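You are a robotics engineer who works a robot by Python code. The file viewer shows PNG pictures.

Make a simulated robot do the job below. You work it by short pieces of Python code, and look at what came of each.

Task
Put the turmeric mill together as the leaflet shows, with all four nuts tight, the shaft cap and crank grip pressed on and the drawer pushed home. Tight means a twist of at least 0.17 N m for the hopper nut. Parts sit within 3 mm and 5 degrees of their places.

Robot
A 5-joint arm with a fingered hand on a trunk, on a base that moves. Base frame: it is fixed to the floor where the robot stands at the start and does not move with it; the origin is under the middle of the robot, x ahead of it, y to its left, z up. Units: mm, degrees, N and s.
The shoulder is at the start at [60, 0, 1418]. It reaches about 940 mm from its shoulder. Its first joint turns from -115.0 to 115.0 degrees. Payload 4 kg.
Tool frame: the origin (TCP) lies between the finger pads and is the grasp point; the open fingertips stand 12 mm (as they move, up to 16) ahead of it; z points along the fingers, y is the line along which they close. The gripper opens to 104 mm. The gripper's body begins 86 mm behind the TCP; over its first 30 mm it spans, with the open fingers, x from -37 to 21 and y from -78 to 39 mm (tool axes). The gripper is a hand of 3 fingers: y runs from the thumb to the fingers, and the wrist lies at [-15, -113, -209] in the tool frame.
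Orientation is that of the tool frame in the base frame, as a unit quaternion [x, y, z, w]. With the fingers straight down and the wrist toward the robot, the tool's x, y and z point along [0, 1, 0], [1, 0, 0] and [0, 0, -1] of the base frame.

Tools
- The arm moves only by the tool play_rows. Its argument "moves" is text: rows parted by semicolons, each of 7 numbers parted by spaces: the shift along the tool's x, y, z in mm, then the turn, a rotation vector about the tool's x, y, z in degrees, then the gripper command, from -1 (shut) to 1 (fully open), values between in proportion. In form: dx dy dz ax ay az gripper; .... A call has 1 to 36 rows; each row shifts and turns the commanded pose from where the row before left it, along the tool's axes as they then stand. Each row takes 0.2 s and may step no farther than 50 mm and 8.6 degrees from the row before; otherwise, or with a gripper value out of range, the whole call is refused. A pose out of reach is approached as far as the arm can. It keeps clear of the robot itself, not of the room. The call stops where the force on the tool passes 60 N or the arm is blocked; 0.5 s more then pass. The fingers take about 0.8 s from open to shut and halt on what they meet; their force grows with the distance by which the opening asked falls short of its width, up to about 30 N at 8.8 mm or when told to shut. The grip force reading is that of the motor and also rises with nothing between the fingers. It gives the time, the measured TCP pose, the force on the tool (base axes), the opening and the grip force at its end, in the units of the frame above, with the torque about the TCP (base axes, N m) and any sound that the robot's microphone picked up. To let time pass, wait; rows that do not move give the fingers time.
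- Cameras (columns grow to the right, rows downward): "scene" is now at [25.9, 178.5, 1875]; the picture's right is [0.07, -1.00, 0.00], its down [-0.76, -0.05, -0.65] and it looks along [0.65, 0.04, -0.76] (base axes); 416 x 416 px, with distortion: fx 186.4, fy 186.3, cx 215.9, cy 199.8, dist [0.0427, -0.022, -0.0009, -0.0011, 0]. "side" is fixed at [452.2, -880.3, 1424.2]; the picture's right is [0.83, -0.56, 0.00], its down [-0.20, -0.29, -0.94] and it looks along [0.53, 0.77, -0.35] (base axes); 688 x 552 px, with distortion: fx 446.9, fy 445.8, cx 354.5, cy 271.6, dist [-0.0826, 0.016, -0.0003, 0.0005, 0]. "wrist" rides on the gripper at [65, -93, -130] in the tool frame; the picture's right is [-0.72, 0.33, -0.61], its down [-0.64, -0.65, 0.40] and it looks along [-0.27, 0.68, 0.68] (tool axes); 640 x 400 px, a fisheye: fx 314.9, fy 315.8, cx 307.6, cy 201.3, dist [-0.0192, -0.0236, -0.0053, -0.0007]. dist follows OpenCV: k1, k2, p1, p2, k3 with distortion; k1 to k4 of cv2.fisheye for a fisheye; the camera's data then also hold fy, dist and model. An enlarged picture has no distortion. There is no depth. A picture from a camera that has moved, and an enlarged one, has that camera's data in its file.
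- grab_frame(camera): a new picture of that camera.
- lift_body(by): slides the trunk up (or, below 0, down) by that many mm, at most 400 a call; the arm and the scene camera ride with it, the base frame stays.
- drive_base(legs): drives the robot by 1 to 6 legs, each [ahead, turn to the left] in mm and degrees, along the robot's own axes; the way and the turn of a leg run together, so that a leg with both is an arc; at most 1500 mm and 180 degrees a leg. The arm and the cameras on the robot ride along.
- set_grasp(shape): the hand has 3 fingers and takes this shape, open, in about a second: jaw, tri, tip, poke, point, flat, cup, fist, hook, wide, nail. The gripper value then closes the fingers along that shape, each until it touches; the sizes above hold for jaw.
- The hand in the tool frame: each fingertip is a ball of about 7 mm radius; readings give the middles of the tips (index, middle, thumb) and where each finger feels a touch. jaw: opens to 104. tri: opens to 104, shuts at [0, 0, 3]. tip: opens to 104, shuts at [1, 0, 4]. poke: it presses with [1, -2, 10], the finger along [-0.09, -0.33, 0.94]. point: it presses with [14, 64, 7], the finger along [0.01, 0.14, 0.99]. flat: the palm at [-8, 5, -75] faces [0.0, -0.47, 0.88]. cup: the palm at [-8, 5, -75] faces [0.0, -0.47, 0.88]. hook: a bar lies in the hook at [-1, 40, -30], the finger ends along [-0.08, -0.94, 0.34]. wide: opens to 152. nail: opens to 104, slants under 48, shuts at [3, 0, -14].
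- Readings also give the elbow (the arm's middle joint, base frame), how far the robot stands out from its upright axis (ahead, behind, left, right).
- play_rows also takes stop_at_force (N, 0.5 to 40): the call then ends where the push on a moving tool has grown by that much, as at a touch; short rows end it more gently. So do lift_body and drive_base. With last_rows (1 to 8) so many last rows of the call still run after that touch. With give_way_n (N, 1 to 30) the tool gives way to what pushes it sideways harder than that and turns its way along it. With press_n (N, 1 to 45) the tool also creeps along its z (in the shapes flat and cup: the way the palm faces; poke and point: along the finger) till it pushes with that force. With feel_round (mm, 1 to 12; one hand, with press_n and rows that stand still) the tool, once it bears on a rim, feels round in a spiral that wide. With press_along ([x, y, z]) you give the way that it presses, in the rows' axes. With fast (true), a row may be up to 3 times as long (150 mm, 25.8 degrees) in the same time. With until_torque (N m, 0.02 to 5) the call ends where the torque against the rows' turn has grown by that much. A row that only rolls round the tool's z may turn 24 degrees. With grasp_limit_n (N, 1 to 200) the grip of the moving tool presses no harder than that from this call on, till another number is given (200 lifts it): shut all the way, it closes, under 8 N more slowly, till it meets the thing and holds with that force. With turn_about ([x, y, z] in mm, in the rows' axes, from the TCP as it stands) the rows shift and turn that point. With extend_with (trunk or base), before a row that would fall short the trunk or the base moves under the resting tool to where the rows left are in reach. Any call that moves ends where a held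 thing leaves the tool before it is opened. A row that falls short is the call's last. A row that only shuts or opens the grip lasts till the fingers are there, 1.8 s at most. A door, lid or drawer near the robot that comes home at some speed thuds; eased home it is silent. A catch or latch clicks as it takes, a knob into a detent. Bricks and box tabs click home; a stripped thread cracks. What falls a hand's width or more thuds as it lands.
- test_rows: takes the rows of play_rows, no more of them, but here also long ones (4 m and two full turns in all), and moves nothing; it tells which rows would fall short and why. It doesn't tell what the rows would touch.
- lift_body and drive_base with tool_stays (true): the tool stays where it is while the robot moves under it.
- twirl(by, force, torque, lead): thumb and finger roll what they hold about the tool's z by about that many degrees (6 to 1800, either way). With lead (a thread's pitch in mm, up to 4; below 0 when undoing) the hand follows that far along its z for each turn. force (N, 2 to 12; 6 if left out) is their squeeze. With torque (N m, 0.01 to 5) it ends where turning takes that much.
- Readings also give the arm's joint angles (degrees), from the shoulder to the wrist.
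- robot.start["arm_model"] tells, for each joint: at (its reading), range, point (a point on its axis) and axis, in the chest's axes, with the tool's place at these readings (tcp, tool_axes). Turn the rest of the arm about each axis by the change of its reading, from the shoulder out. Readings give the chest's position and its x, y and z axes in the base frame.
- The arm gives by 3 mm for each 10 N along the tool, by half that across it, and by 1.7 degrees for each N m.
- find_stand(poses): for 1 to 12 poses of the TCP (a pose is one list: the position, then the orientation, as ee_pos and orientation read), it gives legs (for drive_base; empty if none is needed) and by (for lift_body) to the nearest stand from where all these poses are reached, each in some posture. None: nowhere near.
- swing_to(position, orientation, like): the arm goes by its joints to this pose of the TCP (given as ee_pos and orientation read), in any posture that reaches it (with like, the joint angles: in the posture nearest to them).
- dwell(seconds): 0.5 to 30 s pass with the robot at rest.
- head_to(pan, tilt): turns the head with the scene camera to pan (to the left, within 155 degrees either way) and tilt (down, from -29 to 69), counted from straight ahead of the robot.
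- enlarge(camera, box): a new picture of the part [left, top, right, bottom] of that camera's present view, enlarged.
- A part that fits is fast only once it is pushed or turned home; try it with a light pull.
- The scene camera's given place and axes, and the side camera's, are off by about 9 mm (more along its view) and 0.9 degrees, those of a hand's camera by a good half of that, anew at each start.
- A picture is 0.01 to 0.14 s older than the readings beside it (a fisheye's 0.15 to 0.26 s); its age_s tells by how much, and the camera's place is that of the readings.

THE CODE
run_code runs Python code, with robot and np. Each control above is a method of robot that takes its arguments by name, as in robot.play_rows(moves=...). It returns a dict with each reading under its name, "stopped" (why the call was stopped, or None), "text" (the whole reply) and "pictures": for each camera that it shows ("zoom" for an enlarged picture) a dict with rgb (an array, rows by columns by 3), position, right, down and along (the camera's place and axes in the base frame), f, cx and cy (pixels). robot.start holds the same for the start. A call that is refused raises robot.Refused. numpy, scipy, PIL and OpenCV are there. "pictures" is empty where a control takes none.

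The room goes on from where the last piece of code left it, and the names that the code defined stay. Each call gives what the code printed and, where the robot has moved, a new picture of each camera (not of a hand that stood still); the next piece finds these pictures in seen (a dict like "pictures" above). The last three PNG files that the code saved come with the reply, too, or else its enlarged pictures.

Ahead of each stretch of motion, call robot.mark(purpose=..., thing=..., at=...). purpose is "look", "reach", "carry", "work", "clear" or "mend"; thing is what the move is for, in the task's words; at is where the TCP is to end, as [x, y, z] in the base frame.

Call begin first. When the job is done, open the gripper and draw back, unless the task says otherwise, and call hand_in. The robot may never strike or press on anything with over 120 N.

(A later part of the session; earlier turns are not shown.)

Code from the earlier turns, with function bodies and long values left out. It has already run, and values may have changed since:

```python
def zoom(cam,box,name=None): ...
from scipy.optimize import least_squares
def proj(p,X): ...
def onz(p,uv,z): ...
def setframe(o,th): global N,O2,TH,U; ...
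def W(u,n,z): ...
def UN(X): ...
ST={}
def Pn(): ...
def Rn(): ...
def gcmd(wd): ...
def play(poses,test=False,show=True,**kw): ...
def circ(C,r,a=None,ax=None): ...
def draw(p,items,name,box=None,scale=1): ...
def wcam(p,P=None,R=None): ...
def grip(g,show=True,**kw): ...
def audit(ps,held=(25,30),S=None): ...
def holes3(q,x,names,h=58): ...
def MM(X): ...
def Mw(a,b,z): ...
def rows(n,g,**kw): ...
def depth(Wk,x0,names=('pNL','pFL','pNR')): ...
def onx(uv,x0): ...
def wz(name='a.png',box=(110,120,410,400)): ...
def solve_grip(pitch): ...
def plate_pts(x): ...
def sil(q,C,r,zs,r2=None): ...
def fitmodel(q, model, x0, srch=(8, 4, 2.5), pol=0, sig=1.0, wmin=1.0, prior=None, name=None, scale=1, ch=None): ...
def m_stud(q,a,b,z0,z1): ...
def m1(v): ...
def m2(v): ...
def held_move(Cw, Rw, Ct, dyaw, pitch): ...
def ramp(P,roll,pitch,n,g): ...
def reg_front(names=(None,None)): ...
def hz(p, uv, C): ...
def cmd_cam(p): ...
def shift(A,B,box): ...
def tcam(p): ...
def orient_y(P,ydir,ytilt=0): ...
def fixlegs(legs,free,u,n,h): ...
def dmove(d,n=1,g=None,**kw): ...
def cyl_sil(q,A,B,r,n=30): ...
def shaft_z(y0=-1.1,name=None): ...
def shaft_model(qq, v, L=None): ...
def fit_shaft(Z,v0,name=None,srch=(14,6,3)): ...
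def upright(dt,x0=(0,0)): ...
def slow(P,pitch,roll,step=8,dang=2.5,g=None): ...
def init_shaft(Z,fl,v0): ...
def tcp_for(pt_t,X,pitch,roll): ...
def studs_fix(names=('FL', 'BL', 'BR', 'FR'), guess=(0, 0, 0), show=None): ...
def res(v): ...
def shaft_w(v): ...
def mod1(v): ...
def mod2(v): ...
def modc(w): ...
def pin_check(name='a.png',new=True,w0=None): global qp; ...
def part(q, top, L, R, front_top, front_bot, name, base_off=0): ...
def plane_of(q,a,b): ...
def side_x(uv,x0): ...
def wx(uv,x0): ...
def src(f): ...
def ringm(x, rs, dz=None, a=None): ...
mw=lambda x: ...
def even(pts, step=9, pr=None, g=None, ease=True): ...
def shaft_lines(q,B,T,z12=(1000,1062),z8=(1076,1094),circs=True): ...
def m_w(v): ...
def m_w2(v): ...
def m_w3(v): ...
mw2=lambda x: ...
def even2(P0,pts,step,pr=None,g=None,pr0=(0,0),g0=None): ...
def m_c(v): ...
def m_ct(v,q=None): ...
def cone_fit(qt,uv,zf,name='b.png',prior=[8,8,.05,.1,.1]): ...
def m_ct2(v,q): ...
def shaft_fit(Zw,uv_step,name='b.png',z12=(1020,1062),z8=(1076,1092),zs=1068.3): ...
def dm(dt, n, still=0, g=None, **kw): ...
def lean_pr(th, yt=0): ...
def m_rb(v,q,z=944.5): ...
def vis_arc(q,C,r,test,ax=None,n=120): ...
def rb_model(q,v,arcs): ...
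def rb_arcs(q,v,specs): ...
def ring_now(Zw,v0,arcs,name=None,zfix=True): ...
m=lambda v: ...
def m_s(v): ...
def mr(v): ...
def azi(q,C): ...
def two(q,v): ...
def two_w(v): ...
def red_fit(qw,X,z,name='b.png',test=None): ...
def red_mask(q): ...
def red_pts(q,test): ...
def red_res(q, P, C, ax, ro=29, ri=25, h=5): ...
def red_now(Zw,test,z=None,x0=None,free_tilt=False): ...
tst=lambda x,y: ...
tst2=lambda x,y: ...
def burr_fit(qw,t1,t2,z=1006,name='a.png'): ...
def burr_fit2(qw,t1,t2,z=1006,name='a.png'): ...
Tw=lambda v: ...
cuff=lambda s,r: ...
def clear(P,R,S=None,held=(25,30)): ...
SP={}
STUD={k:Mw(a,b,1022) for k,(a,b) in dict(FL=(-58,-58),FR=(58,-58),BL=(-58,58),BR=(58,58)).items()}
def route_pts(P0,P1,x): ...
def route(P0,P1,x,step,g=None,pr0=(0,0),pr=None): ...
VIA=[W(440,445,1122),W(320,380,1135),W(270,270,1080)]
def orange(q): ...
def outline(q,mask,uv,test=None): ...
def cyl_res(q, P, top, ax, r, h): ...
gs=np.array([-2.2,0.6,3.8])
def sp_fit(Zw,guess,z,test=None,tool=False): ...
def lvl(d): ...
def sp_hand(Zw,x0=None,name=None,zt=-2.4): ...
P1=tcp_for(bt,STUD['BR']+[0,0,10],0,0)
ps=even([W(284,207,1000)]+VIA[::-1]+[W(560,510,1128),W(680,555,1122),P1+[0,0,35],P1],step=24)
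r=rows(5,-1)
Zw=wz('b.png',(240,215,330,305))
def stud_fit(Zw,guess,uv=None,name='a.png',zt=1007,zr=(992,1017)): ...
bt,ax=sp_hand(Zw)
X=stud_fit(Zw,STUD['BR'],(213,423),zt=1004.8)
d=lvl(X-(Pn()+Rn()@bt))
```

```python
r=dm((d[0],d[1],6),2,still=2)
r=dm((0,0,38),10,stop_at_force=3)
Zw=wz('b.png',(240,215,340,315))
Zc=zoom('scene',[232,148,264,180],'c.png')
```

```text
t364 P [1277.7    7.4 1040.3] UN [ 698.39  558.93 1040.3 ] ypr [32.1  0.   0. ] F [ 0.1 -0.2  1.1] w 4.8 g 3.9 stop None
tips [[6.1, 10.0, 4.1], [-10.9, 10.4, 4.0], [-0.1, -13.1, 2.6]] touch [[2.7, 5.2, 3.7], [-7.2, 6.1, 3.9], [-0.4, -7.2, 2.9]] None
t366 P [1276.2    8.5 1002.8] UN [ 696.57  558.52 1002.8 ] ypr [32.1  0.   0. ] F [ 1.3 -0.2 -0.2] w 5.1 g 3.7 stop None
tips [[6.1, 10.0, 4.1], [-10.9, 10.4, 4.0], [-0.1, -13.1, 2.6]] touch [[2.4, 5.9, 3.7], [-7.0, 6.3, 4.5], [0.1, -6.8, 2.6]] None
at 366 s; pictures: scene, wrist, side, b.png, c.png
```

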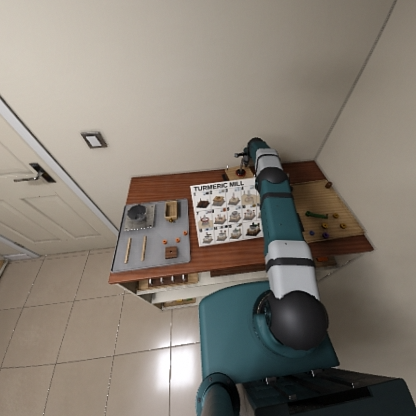

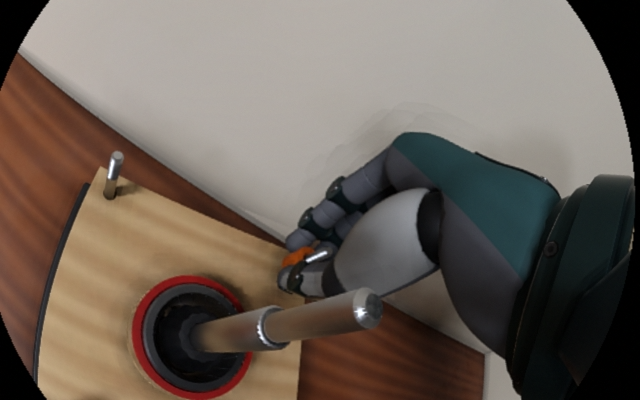

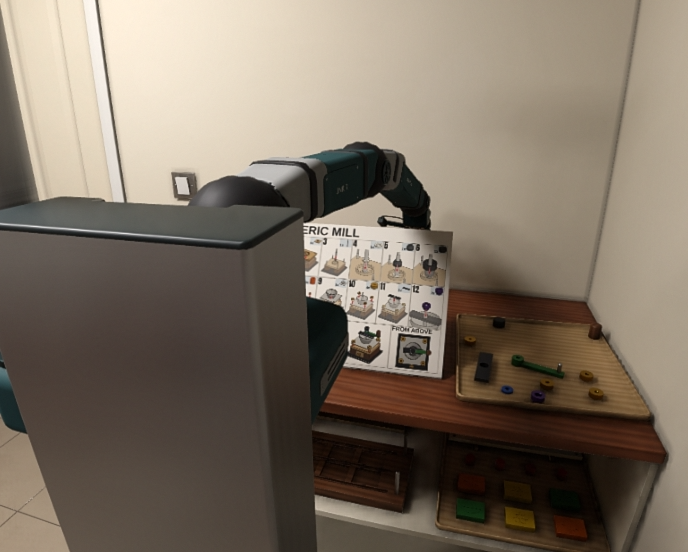

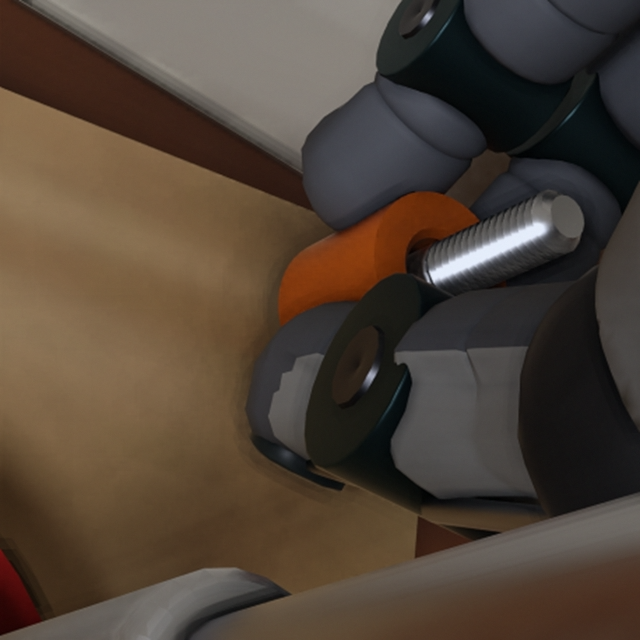

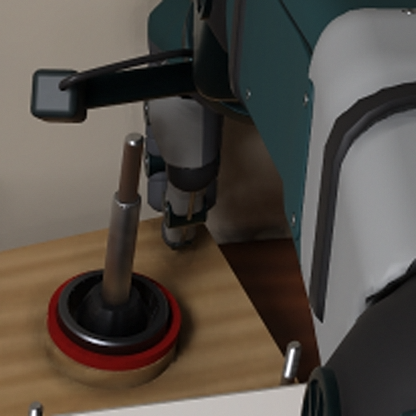

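```python
SP['b']=W(323.5,183.2,941.5); SP['c']=W(287.6,151.5,941.5); SP['d']=W(227.3,151,941.5)
def to_spacer(k,first,opening=27):
    P1=tcp_for(gs,SP[k]+[0,0,20],0,0)
    robot.mark(purpose='reach',thing='orange spacer',at=[float(a) for a in P1-[0,0,26]])
    mid={'b':W(300,200,1005),'c':W(280,180,1005),'d':W(240,185,1005)}[k]
    ps=even(first+VIA+[mid,P1],step=32,g=[ST['g'],ST['g'],gcmd(opening),gcmd(opening),gcmd(opening),gcmd(opening)]); ps+=[ps[-1]]*min(5,36-len(ps))
    ok=audit(ps,held=(0,5)); assert ok
    r=play(ps,grasp_limit_n=20); print(r['fingertips']); return r
robot.mark(purpose='clear',thing='orange spacer',at=[float(a) for a in Pn()+[0,0,120]])
r=grip(gcmd(14))
Zc0=zoom('scene',[232,148,264,180],None)
P0=Pn()
r=to_spacer('b',[P0+[0,0,45],P0-N*8+[0,0,115],W(570,500,1128)])
Zw=wz('b.png',(220,200,360,340))
Zt=zoom('scene',[160,205,210,255],'a.png')
Zc=zoom('scene',[226,154,258,186],'c.png')
```

```text
t368 P [1276.1    8.5 1002.7] UN [ 696.51  558.44 1002.7 ] ypr [32.1  0.   0. ] F [ 0.4 -0.4  0.4] w 12.7 g 0.0 stop None
tips [[6.8, 14.1, 4.1], [-11.5, 13.2, 3.9], [-0.2, -15.8, 3.5]] touch None
rows 33 leaflet gap 22 body at [321.93 181.54 965.3 ] D 396..684 wall -25
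t374 P [745.7  42.4 966. ] UN [322.57 180.76 966.  ] ypr [72.36  0.02 -0.19] F [ 0.6 -0.1 -0.1] w 24.5 g 0.0 stop None
[[6.1, 20.2, 4.6], [-10.9, 19.5, 4.2], [-0.2, -21.5, 3.2]]
at 374 s; pictures: scene, wrist, side, b.png, a.png, c.png
```

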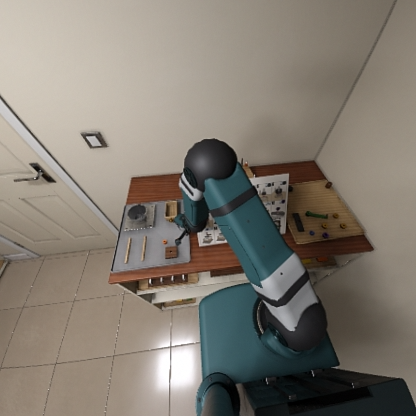

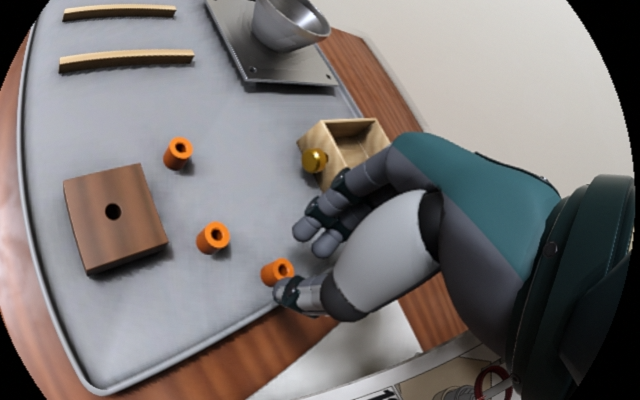

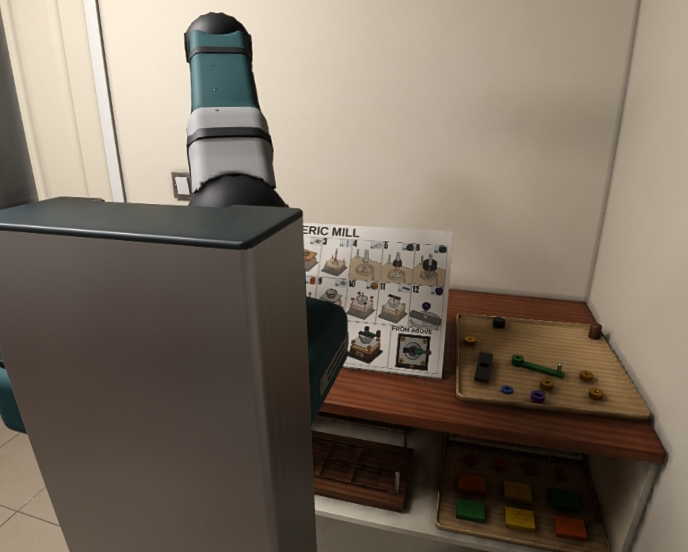

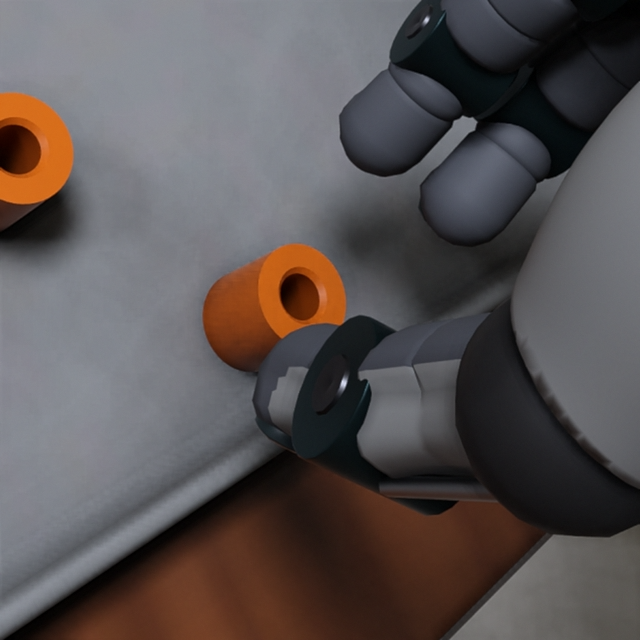

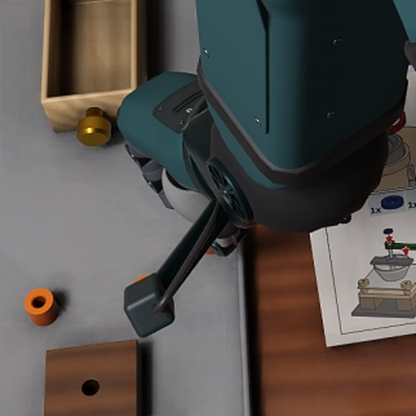

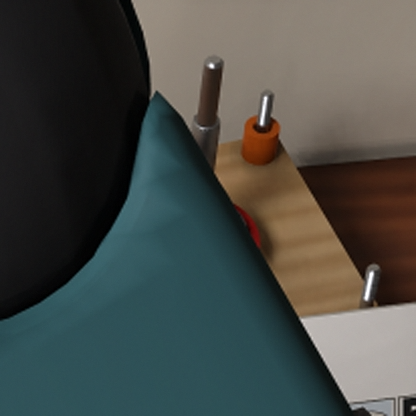

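```python
def sp_pick(k,Zw,test,depth=5.5,guard=2.0):
    X=sp_fit(Zw,SP[k],941.5,test)
    d=lvl(X-[0,0,depth]-(Pn()+Rn()@gs)); print(d)
    r=dm(d,5,still=3,stop_at_force=guard)
    Z=wz('a.png',(240,200,360,320))
    X=sp_fit(Z,X,941.5,lambda x,y:y<372)
    d=lvl(X-[0,0,depth]-(Pn()+Rn()@gs)); print(d); return d
d=sp_pick('b',Zw,lambda x,y:y<320 or x<245)
if abs(d[0])<2 and abs(d[1])<3 and d[2]<2.5:
    r=dm((0,0,0),1,g=-1,still=5,grasp_limit_n=5)
    robot.mark(purpose='carry',thing='orange spacer',at=[float(a) for a in STUD['FR']+[0,0,-15]])
    r=dmove(np.array([0,0,25.])-U*4,3)
    Zw=wz('b.png',(240,200,360,320)); bt,ax=sp_hand(Zw,name='b.png',zt=-2.0)
```

```text
spacer [323.3  184.06 941.5 ] err 0.09 269 tool [-2.29  2.43 24.51]
[-0.13  1.84 26.2 ]
t376 P [745.9  42.6 945.4] UN [322.55 181.04 945.4 ] ypr [72.33 -0.09 -0.22] F [-0.7  0.1  0.9] w 25.6 g 0.1 stop stopped in row 6: the force on the tool changed by as much as was asked; the commanded pose now lies on the row's line, as far along as the tool got
tips [[6.1, 20.2, 4.6], [-10.9, 19.5, 4.2], [-0.2, -21.5, 3.2]] touch [None, None, [-5.1, -22.9, 10.2]] None
spacer [323.69 181.33 941.5 ] err 0.07 302 tool [-1.11 -0.34  3.9 ]
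[ 1.09 -0.94  5.6 ]
at 376 s; pictures: scene, wrist, side, a.png
```

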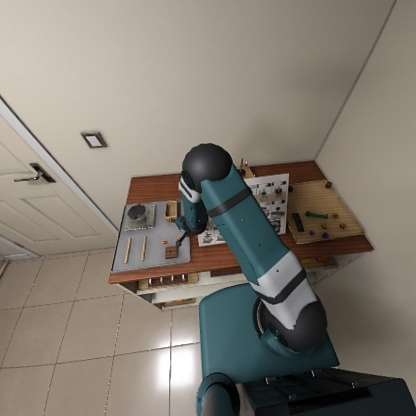

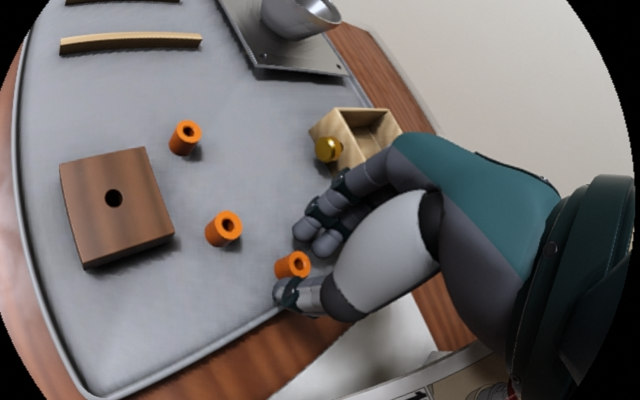

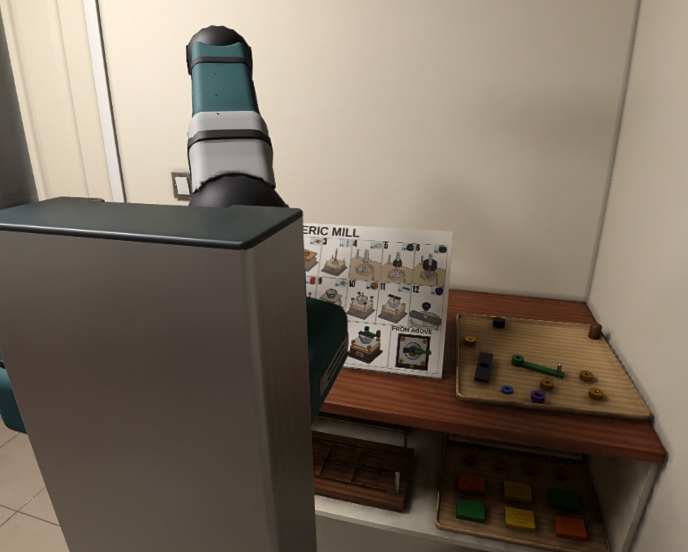

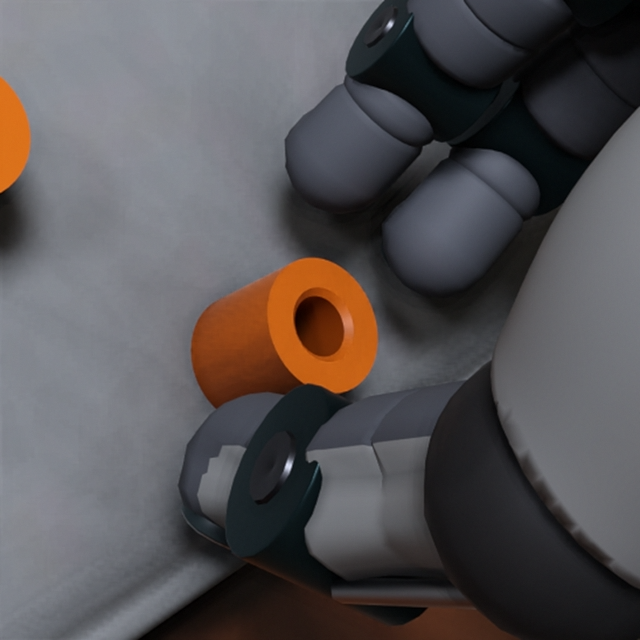

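```python
r=dm((1.3,2.2,-1),2,g=gcmd(20),still=4)
r=dm((0,0,6),3,stop_at_force=2.0)
Z=wz('a.png',(240,200,360,320)); X=sp_fit(Z,SP['b'],941.5,lambda x,y:y<350)
d=lvl(X-[0,0,5.5]-(Pn()+Rn()@gs)); print(d)
if abs(d[0])<2.2 and abs(d[1])<4.5 and d[2]<2.2:
    r=dm((0,0,0),1,g=-1,still=5,grasp_limit_n=5)
    zt=Pn()[2]-941.7
    robot.mark(purpose='carry',thing='orange spacer',at=[float(a) for a in STUD['FR']+[0,0,-15]])
    r=dmove(np.array([0,0,25.])-U*4,3)
    Zw=wz('b.png',(240,200,360,320)); bt,ax=sp_hand(Zw,name='b.png',zt=zt); print(zt)
```

```text
t378 P [746.4  46.8 947.2] UN [319.72 184.17 947.2 ] ypr [72.36  0.02 -0.19] F [-0.1 -0.1  0. ] w 20.2 g 0.0 stop stopped in row 6: the held thing left the tool; the commanded pose is now the measured one
tips [[5.9, 17.9, 4.1], [-11.1, 17.5, 3.9], [0.0, -17.9, 2.7]] touch None None
t378 P [746.1  46.6 941.1] UN [319.67 183.82 941.1 ] ypr [72.36  0.02 -0.19] F [-0.2 -0.1  0. ] w 19.8 g 0.1 stop None
tips [[5.9, 17.9, 4.1], [-11.1, 17.5, 3.9], [0.0, -17.9, 2.7]] touch None None
spacer [321.67 188.52 941.5 ] err 0.08 293 tool [-4.17  2.97 -0.39]
[-1.96  2.37  1.3 ]
t380 P [746.   46.5 941. ] UN [319.68 183.68 941.  ] ypr [72.36  0.02 -0.19] F [ 0.3 -0.7 -0.4] w 9.3 g 3.7 stop None
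tips [[6.4, 8.9, 3.5], [-10.1, 11.7, 4.5], [0.6, -13.7, 3.3]] touch [[3.3, 5.6, 3.9], [-7.2, 6.5, 3.9], [-0.5, -8.7, 3.7]] None
t381 P [743.4  47.6 966. ] UN [317.14 182.44 966.  ] ypr [72.66 -0.01  0.19] F [-0.2  0.  -0.1] w 9.3 g 3.1 stop None
tips [[6.4, 8.9, 3.5], [-10.1, 11.7, 4.5], [0.6, -13.7, 3.3]] touch [[2.9, 4.0, 4.0], [-6.6, 7.2, 4.1], [-0.5, -8.2, 1.9]]
in hand [-3.39  0.68 -0.98 -1.97] err 0.13 398 bottom [-3.68  0.1  16.09]
-0.7000000000000455
at 381 s; pictures: scene, wrist, side, a.png, b.png
```

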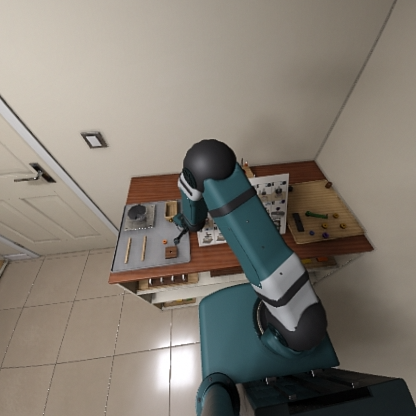

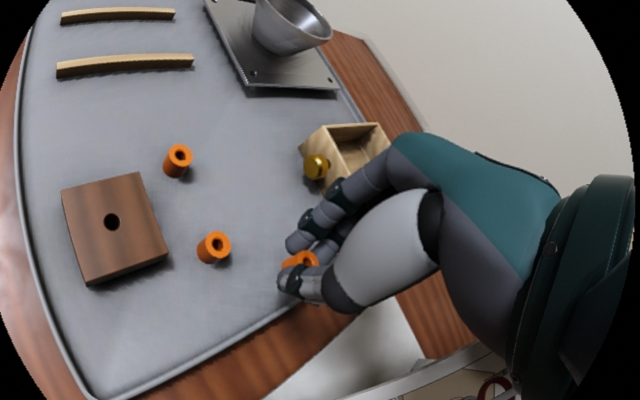

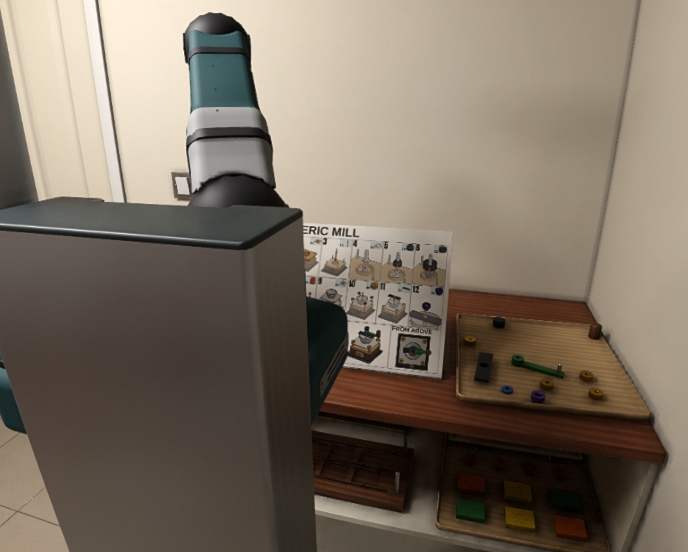

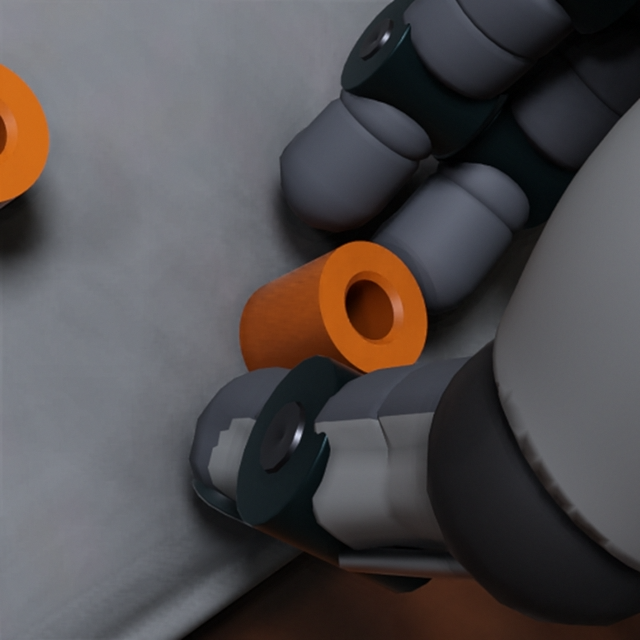

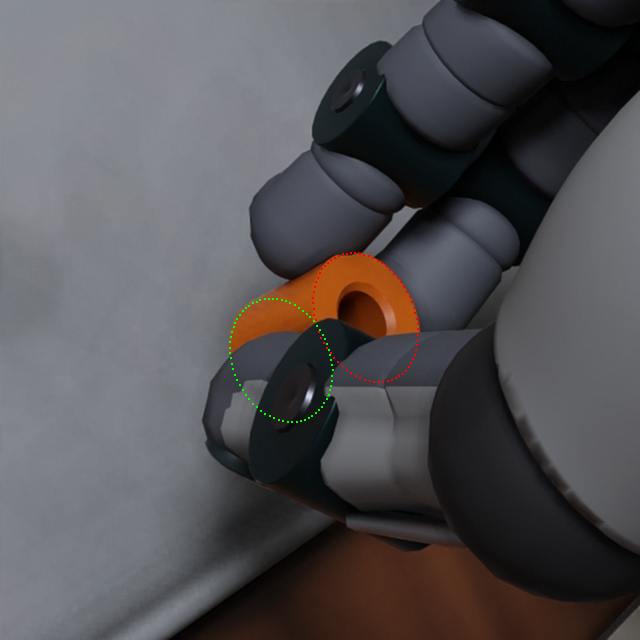

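```python
def sp_carry(k,first,last,zt):
    P1=tcp_for(bt,STUD[k]+[0,0,10],0,0)
    ps=even(first+VIA[::-1]+last+[P1+[0,0,35],P1],step=25)
    assert audit(ps,held=(16,8))
    r=play(ps); print(r['fingertips'],r.get('touch')); r=rows(5,-1)
    Z=wz('b.png',(240,215,330,305)); b,a=sp_hand(Z,zt=zt); return Z,b
Zw,bt=sp_carry('FR',[W(298,200,1005)],[W(560,448,1130),W(690,440,1126)],zt)
X=stud_fit(Zw,STUD['FR'],zt=1004.8); d=lvl(X-(Pn()+Rn()@bt)); print(d)
```

```text
rows 33 leaflet gap 28 body at [313.75 185.43 973.35] D 401..577 wall 83
t388 P [1204.3  -80.9 1047.8] UN [ 716.76  445.58 1047.8 ] ypr [29.  -0.1 -0.1] F [-0.3  0.   0.5] w 9.4 g 3.6 stop None
[[6.4, 8.9, 3.5], [-11.1, 9.3, 3.4], [-0.1, -14.0, 3.0]] [[3.0, 4.7, 4.1], [-7.1, 6.2, 3.9], [-0.8, -6.8, 3.7]]
t389 P [1204.2  -80.8 1048. ] UN [ 716.62  445.58 1048.  ] ypr [29.  -0.1 -0.1] F [-0.1  0.   0.2] w 9.4 g 3.8 stop None
tips [[6.4, 8.9, 3.5], [-11.1, 9.3, 3.4], [1.0, -13.7, 3.2]] touch [[2.5, 3.7, 3.7], [-7.3, 7.4, 4.5], [-0.2, -8.3, 3.4]]
in hand [-3.75  0.63  2.95 -1.33] err 0.30 562 bottom [-2.88  0.24 16.07]
stud [ 721.03  445.49 1022.  ] 0.27 44 tool [-4.31  0.87 26.  ]
[-1.43  0.61  9.93]
at 389 s; pictures: scene, wrist, side, b.png, a.png
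```

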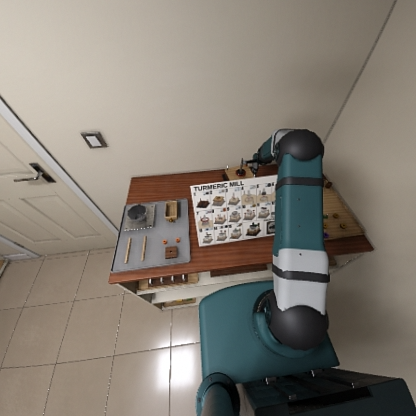

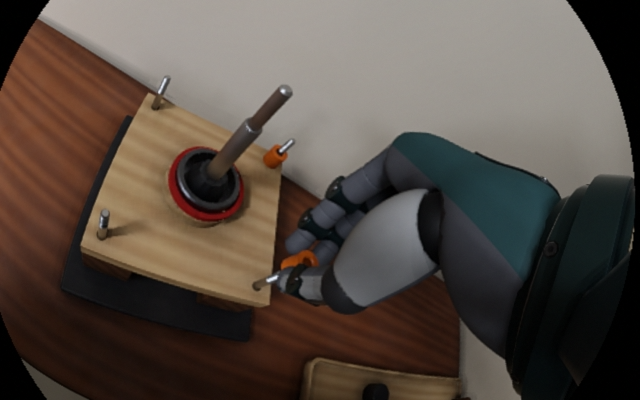

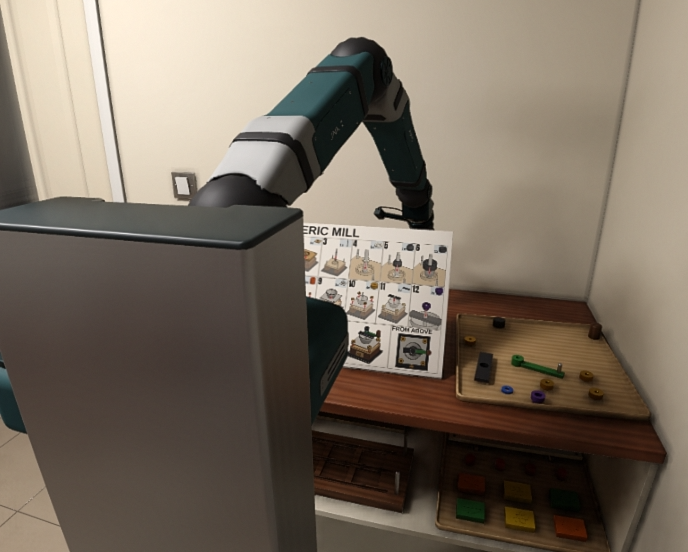

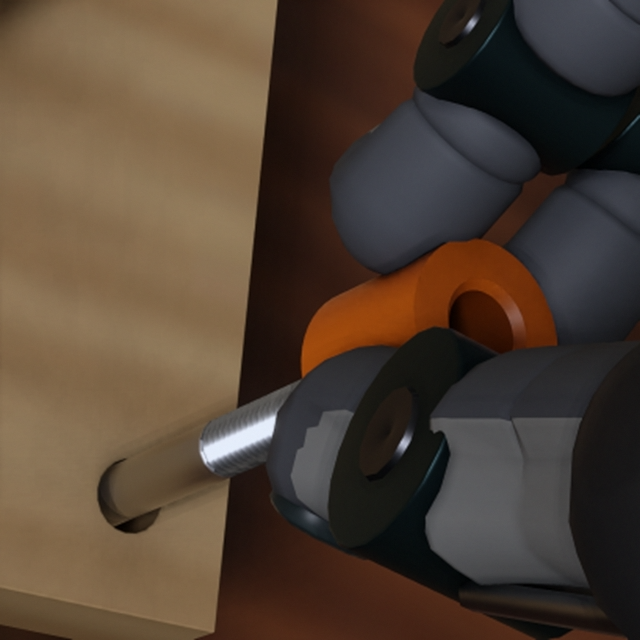

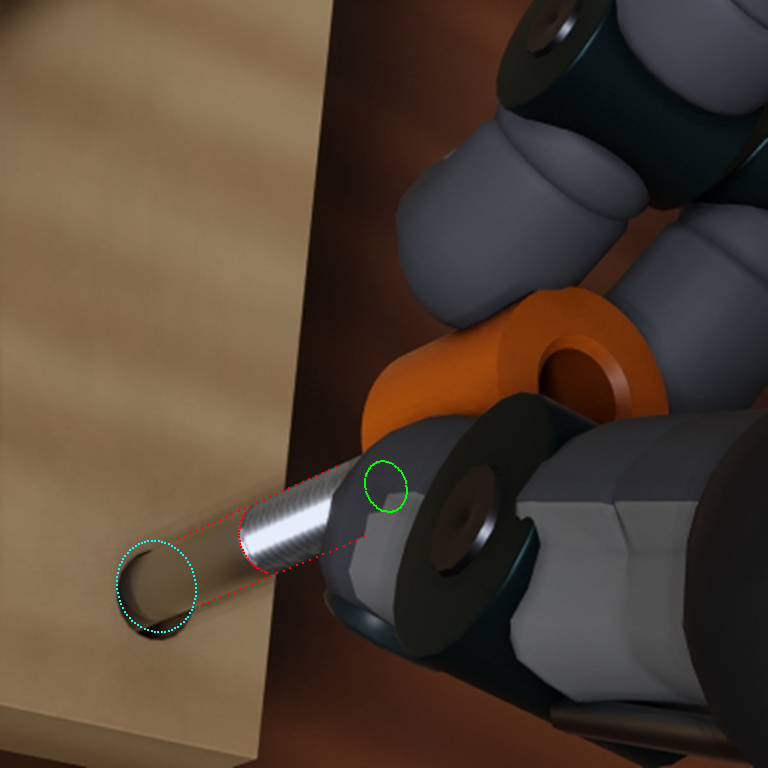

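```python
def sp_place(d,deep,guard=3):
    r=dm((d[0],d[1],6),2,still=3)
    r=dm((0,0,deep),int(deep/3.8)+1,stop_at_force=guard)
    Z=wz('b.png',(240,215,340,315)); return r
r=sp_place((-1.1,.6),36)
```

```text
t390 P [1205.6  -81.4 1042.3] UN [ 717.99  446.24 1042.3 ] ypr [29.  -0.1 -0.1] F [ 0.4 -0.1  0.2] w 9.4 g 3.7 stop None
tips [[6.4, 8.9, 3.5], [-11.1, 9.3, 3.4], [1.0, -13.7, 3.2]] touch [[3.3, 4.0, 4.8], [-6.8, 7.3, 4.0], [-0.2, -8.1, 3.8]] None
t393 P [1204.5  -81.9 1006.3] UN [ 717.65  445.08 1006.3 ] ypr [29.  -0.1 -0.1] F [-0.5  0.2  1. ] w 9.4 g 4.0 stop None
tips [[6.4, 8.9, 3.5], [-11.1, 9.3, 3.4], [1.0, -13.7, 3.2]] touch [[3.3, 4.3, 3.9], [-6.9, 7.2, 3.8], [-1.1, -7.5, 3.5]] None
at 393 s; pictures: scene, wrist, side, b.png
```

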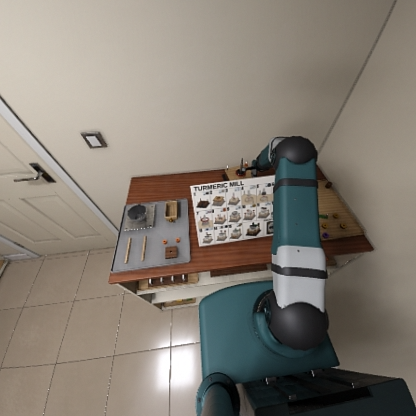

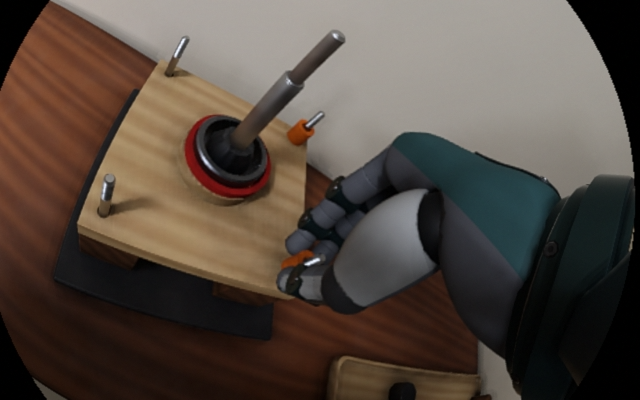

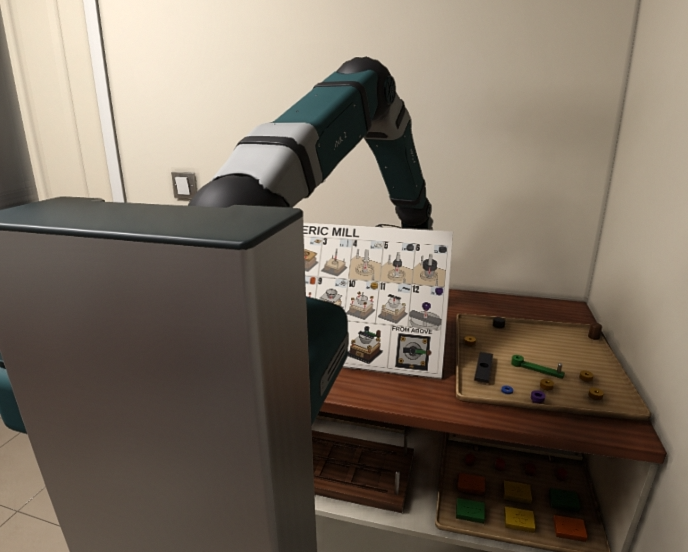

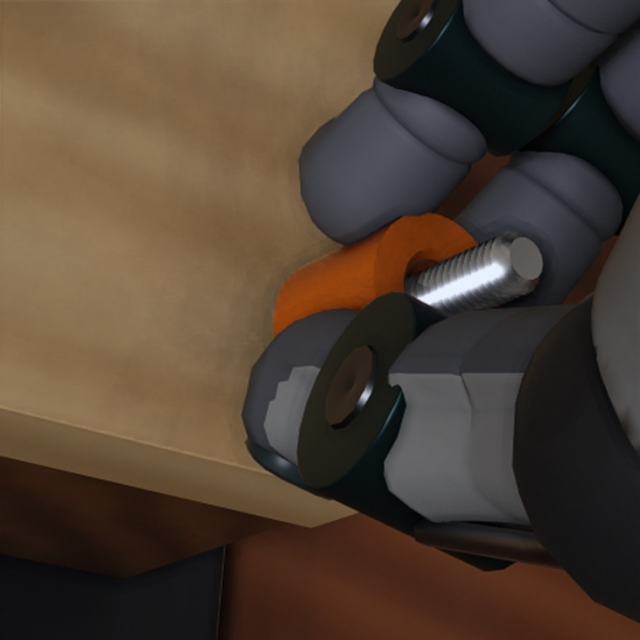

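```python
robot.mark(purpose='clear',thing='orange spacer',at=[float(a) for a in Pn()+[0,0,115]])
r=grip(gcmd(20))
P0=Pn()
r=to_spacer('c',[P0+[0,0,45],P0-U*10+[0,0,112],W(570,440,1126)])
Zw=wz('b.png',(220,200,360,340))
```

```text
t394 P [1204.5  -81.8 1006.6] UN [ 717.57  445.14 1006.6 ] ypr [29.  -0.1 -0.1] F [-0.2 -0.4  0.7] w 20.1 g 0.0 stop None
tips [[6.1, 16.6, 3.3], [-11.0, 17.7, 4.0], [-0.1, -18.6, 3.2]] touch None
rows 33 leaflet gap 30 wrist at [ 717.57  445.14 1017.62] D 391..576 wall 85
t400 P [699.3  50.6 962.5] UN [285.91 151.15 962.5 ] ypr [77.91  0.25 -0.34] F [-0.2  0.2  0.6] w 27.0 g 0.1 stop None
[[5.8, 20.7, 4.0], [-10.8, 20.2, 3.8], [-0.4, -21.2, 2.4]]
at 400 s; pictures: scene, wrist, side, b.png
```

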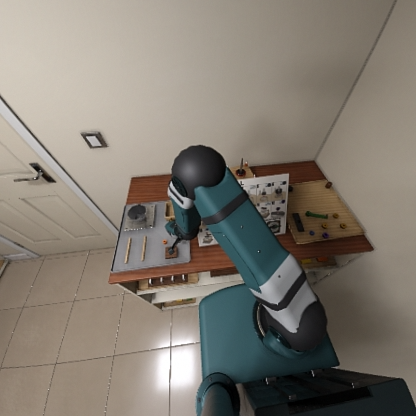

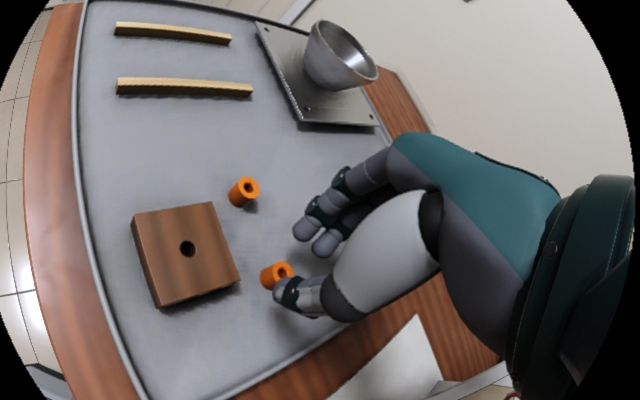

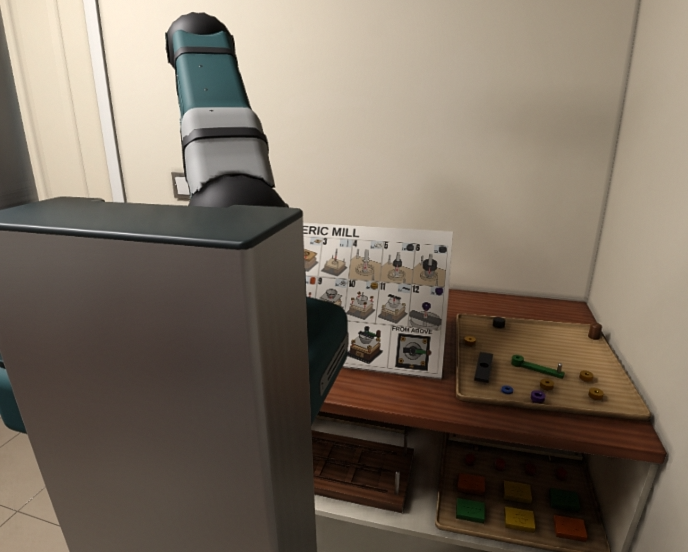

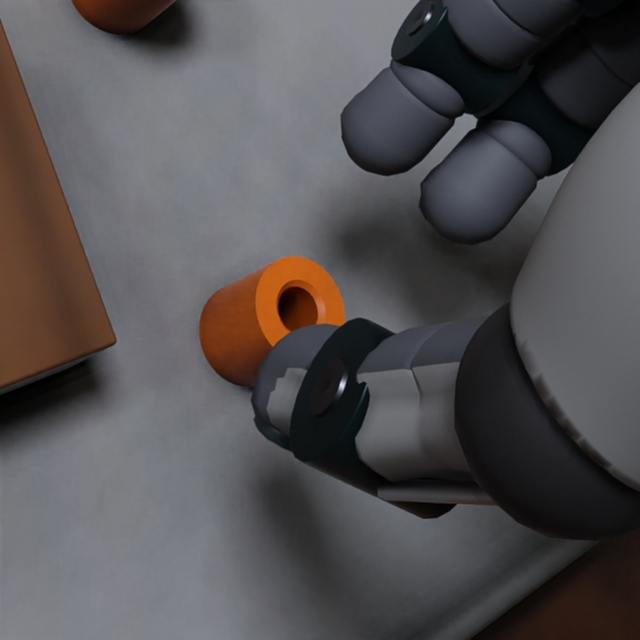

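```python
d=sp_pick('c',Zw,lambda x,y:y<320 or x<245)
if abs(d[0])<2 and abs(d[1])<3 and abs(d[2])<2.5:
    r=dm((0,0,0),1,g=-1,still=5,grasp_limit_n=5)
    zt=Pn()[2]-941.7
    robot.mark(purpose='carry',thing='orange spacer',at=[float(a) for a in STUD['BL']+[0,0,-15]])
    r=dmove(np.array([0,0,25.]),3)
    Zw=wz('b.png',(240,200,360,320)); bt,ax=sp_hand(Zw,name='b.png',zt=zt); print(zt)
```

```text
spacer [288.27 150.7  941.5 ] err 0.10 263 tool [-1.53 -1.88 21.  ]
[ 0.61 -2.4  22.71]
t402 P [699.3  48.3 940.4] UN [287.65 149.64 940.4 ] ypr [77.91  0.25 -0.34] F [-0.5  0.2  0.2] w 27.0 g 0.0 stop None
tips [[5.8, 20.7, 4.0], [-10.8, 20.2, 3.8], [-0.4, -21.2, 2.4]] touch None None
spacer [288.43 151.1  941.5 ] err 0.09 403 tool [-1.5   0.69 -1.09]
[0.72 0.07 0.61]
t404 P [699.3  48.2 940.5] UN [287.72 149.58 940.5 ] ypr [77.91  0.25 -0.34] F [0.1 0.8 0.7] w 5.8 g 4.8 stop None
tips [[5.8, 9.7, 3.8], [-11.4, 9.5, 4.4], [-0.5, -13.0, 3.0]] touch [[2.5, 6.2, 4.6], [-6.8, 5.9, 4.1], [-0.9, -6.1, 3.3]] None
t405 P [698.2  47.8 965.4] UN [287.3  148.49 965.4 ] ypr [77.91  0.25 -0.34] F [ 0.  -0.6 -0.3] w 5.8 g 4.5 stop None
tips [[5.8, 9.7, 3.8], [-11.4, 9.5, 4.4], [-0.5, -13.0, 3.0]] touch [[3.0, 5.7, 3.4], [-7.6, 6.4, 4.4], [-1.0, -7.3, 3.2]]
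in hand [-1.12  0.41 -2.82  1.87] err 0.35 451 bottom [-1.95  0.96 15.57]
-1.2000000000000455
at 405 s; pictures: scene, wrist, side, a.png, b.png
```

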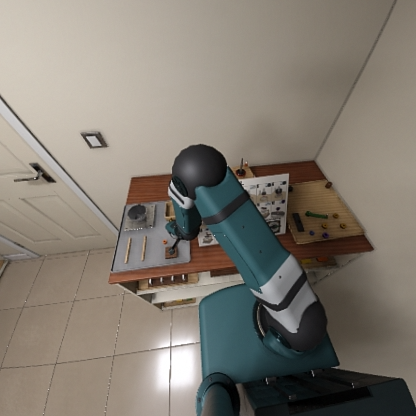

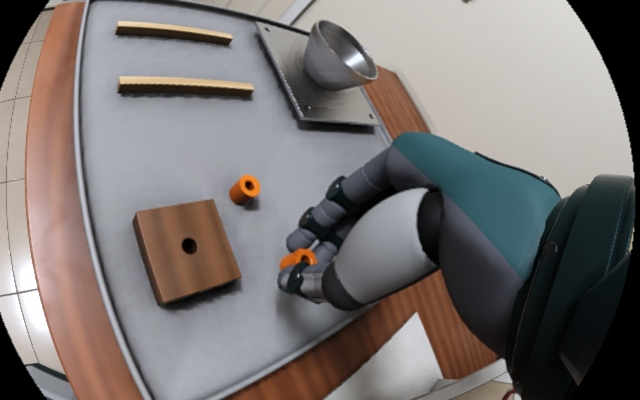

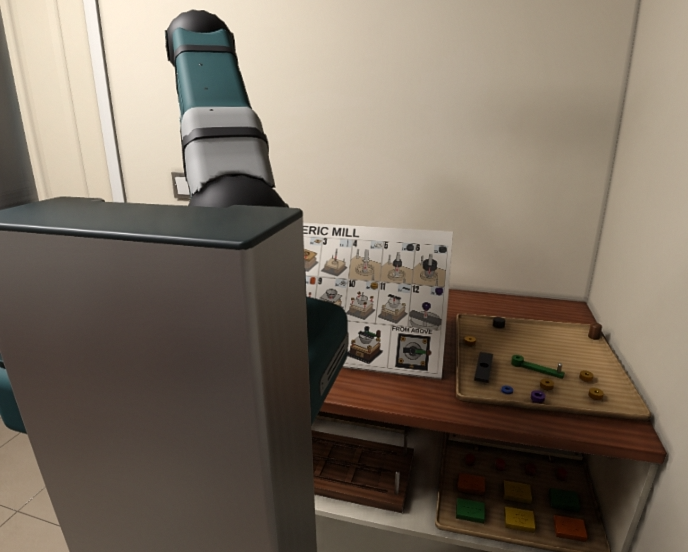

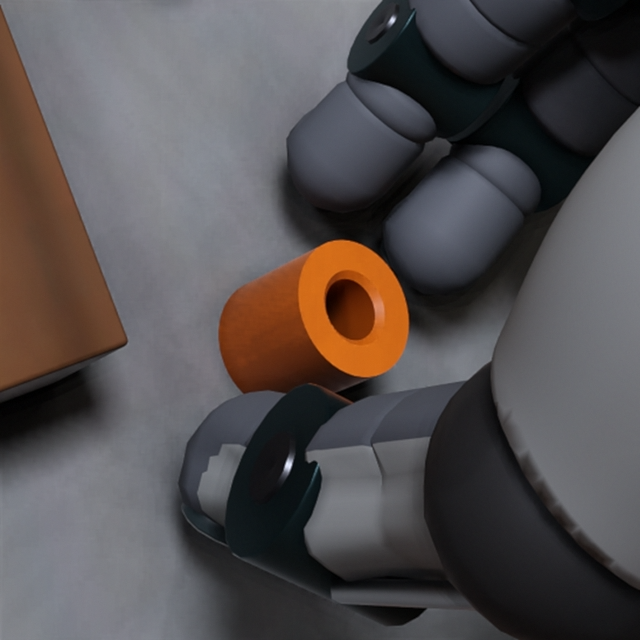

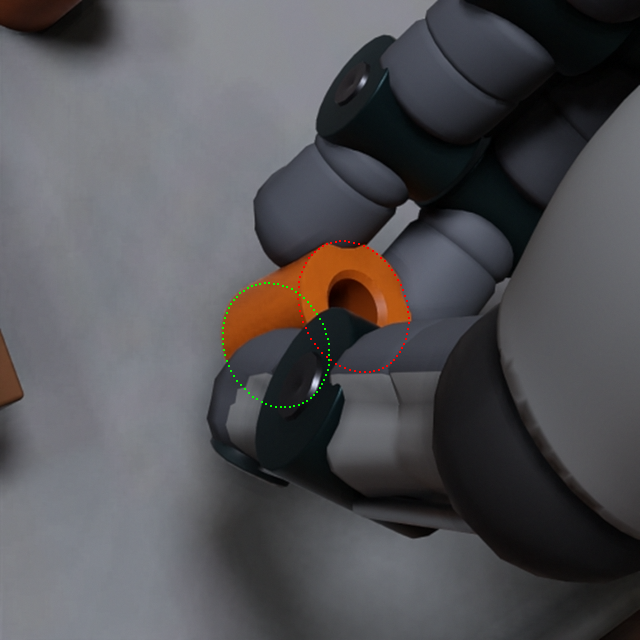

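```python
def sp_carry2(k,pts,zt):
    P1=tcp_for(bt,STUD[k]+[0,0,10],0,0)
    ps=even(pts+[P1],step=25)
    assert audit(ps,held=(16,8))
    r=play(ps); print(r['fingertips'],r.get('touch')); r=rows(5,-1)
    Z=wz('b.png',(240,215,330,305)); b,a=sp_hand(Z,zt=zt); return Z,b
Zw,bt=sp_carry2('BL',[W(280,180,1005),VIA[2],VIA[1],W(440,460,1115),W(555,530,1078)],zt)
X=stud_fit(Zw,STUD['BL'],zt=1004.8); d=lvl(X-(Pn()+Rn()@bt)); print(d)
```

```text
rows 28 leaflet gap 46 cuff at [ 275.55  291.71 1094.87] D 392..653 wall -4
t411 P [1185.8   77.8 1047.4] UN [ 584.94  535.87 1047.4 ] ypr [40.2  0.  -0. ] F [-0.5 -0.9 -0.3] w 6.3 g 5.2 stop None
[[5.8, 9.7, 3.8], [-11.4, 9.5, 4.4], [0.9, -13.4, 2.0]] [[3.3, 5.3, 3.8], [-6.6, 5.9, 4.5], [0.2, -7.3, 3.2]]
t412 P [1185.9   77.5 1047.7] UN [ 585.23  535.75 1047.7 ] ypr [40.2  0.  -0. ] F [ 0.7 -0.2  0.6] w 6.3 g 5.6 stop None
tips [[5.8, 9.7, 3.8], [-11.4, 9.5, 4.4], [0.9, -13.4, 2.0]] touch [[3.1, 5.5, 3.7], [-6.7, 5.7, 4.1], [0.1, -8.0, 3.6]]
in hand [-1.09  0.62 -2.85  0.12] err 1.05 694 bottom [-1.93  0.66 15.58]
stud [ 586.98  538.61 1022.  ] 0.25 71 tool [-1.71  2.88 25.7 ]
[ 0.22  2.23 10.12]
at 412 s; pictures: scene, wrist, side, b.png, a.png
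```

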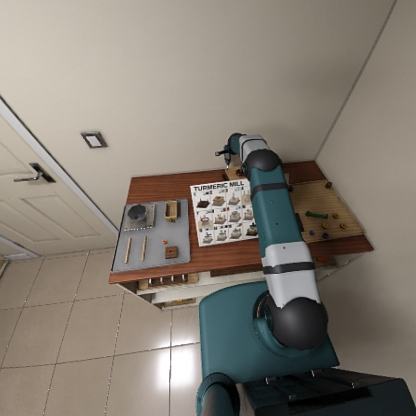

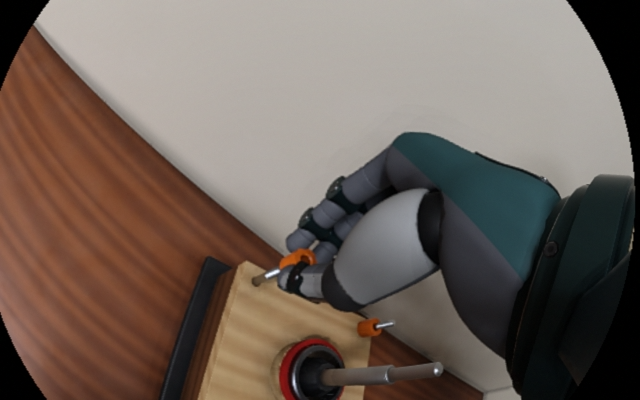

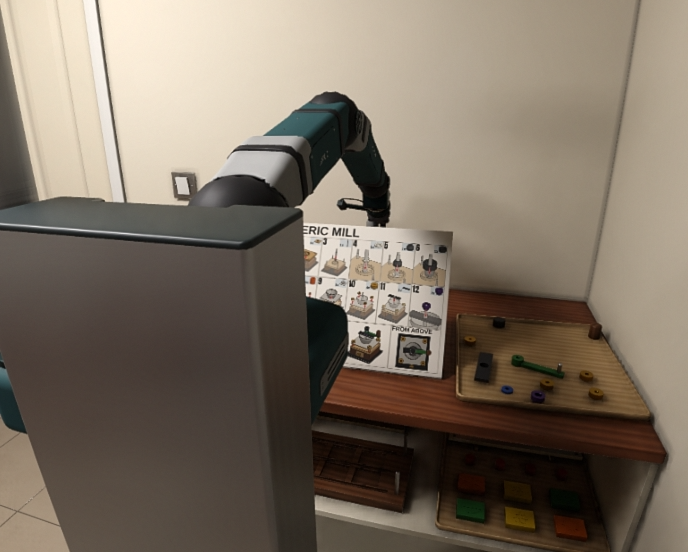

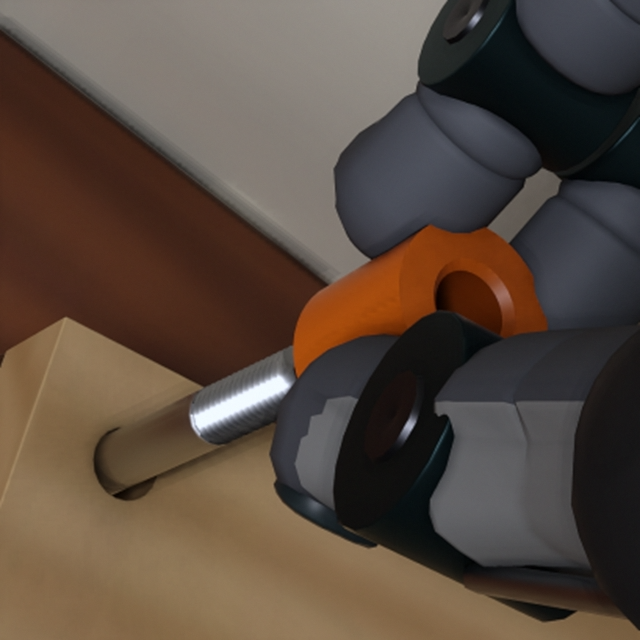

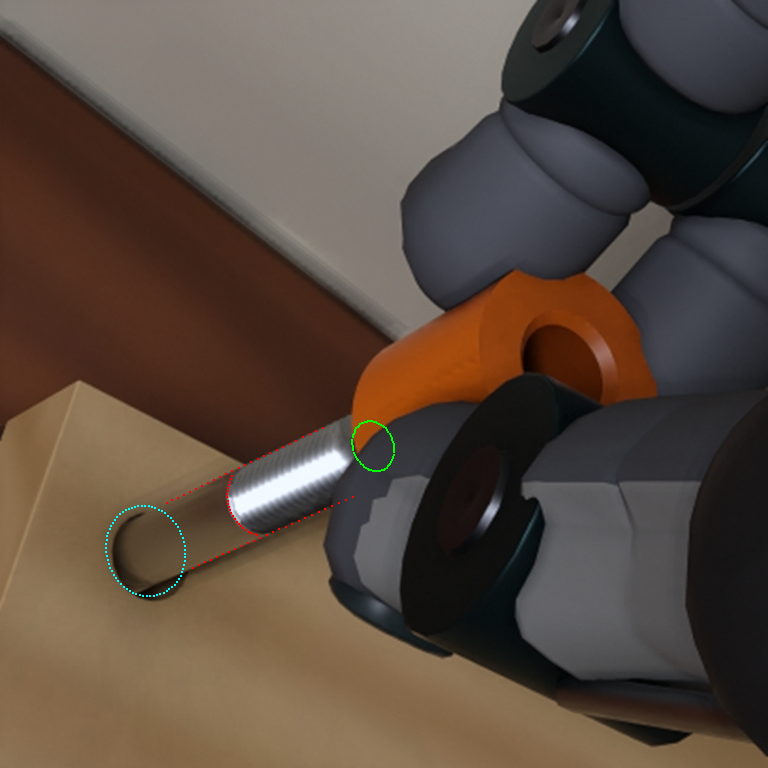

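```python
r=sp_place((0.2,2.0),36)
```

```text
t413 P [1187.3   79.4 1041.1] UN [ 584.72  538.05 1041.1 ] ypr [40.2  0.  -0. ] F [ 0.1 -0.4  0.2] w 6.3 g 5.1 stop None
tips [[5.8, 9.7, 3.8], [-11.4, 9.5, 4.4], [0.9, -13.4, 2.0]] touch [[3.6, 5.9, 3.7], [-7.1, 6.1, 4.5], [-0.3, -7.1, 2.7]] None
t416 P [1187.6   79.8 1006.1] UN [ 584.61  538.54 1006.1 ] ypr [40.2  0.  -0. ] F [-0.3  0.4  0.4] w 6.4 g 5.0 stop None
tips [[5.8, 9.7, 3.8], [-11.4, 9.5, 4.4], [-0.5, -12.9, 3.4]] touch [[2.8, 6.4, 3.7], [-7.2, 6.2, 5.0], [-1.5, -6.5, 2.4]] None
at 416 s; pictures: scene, wrist, side, b.png
```

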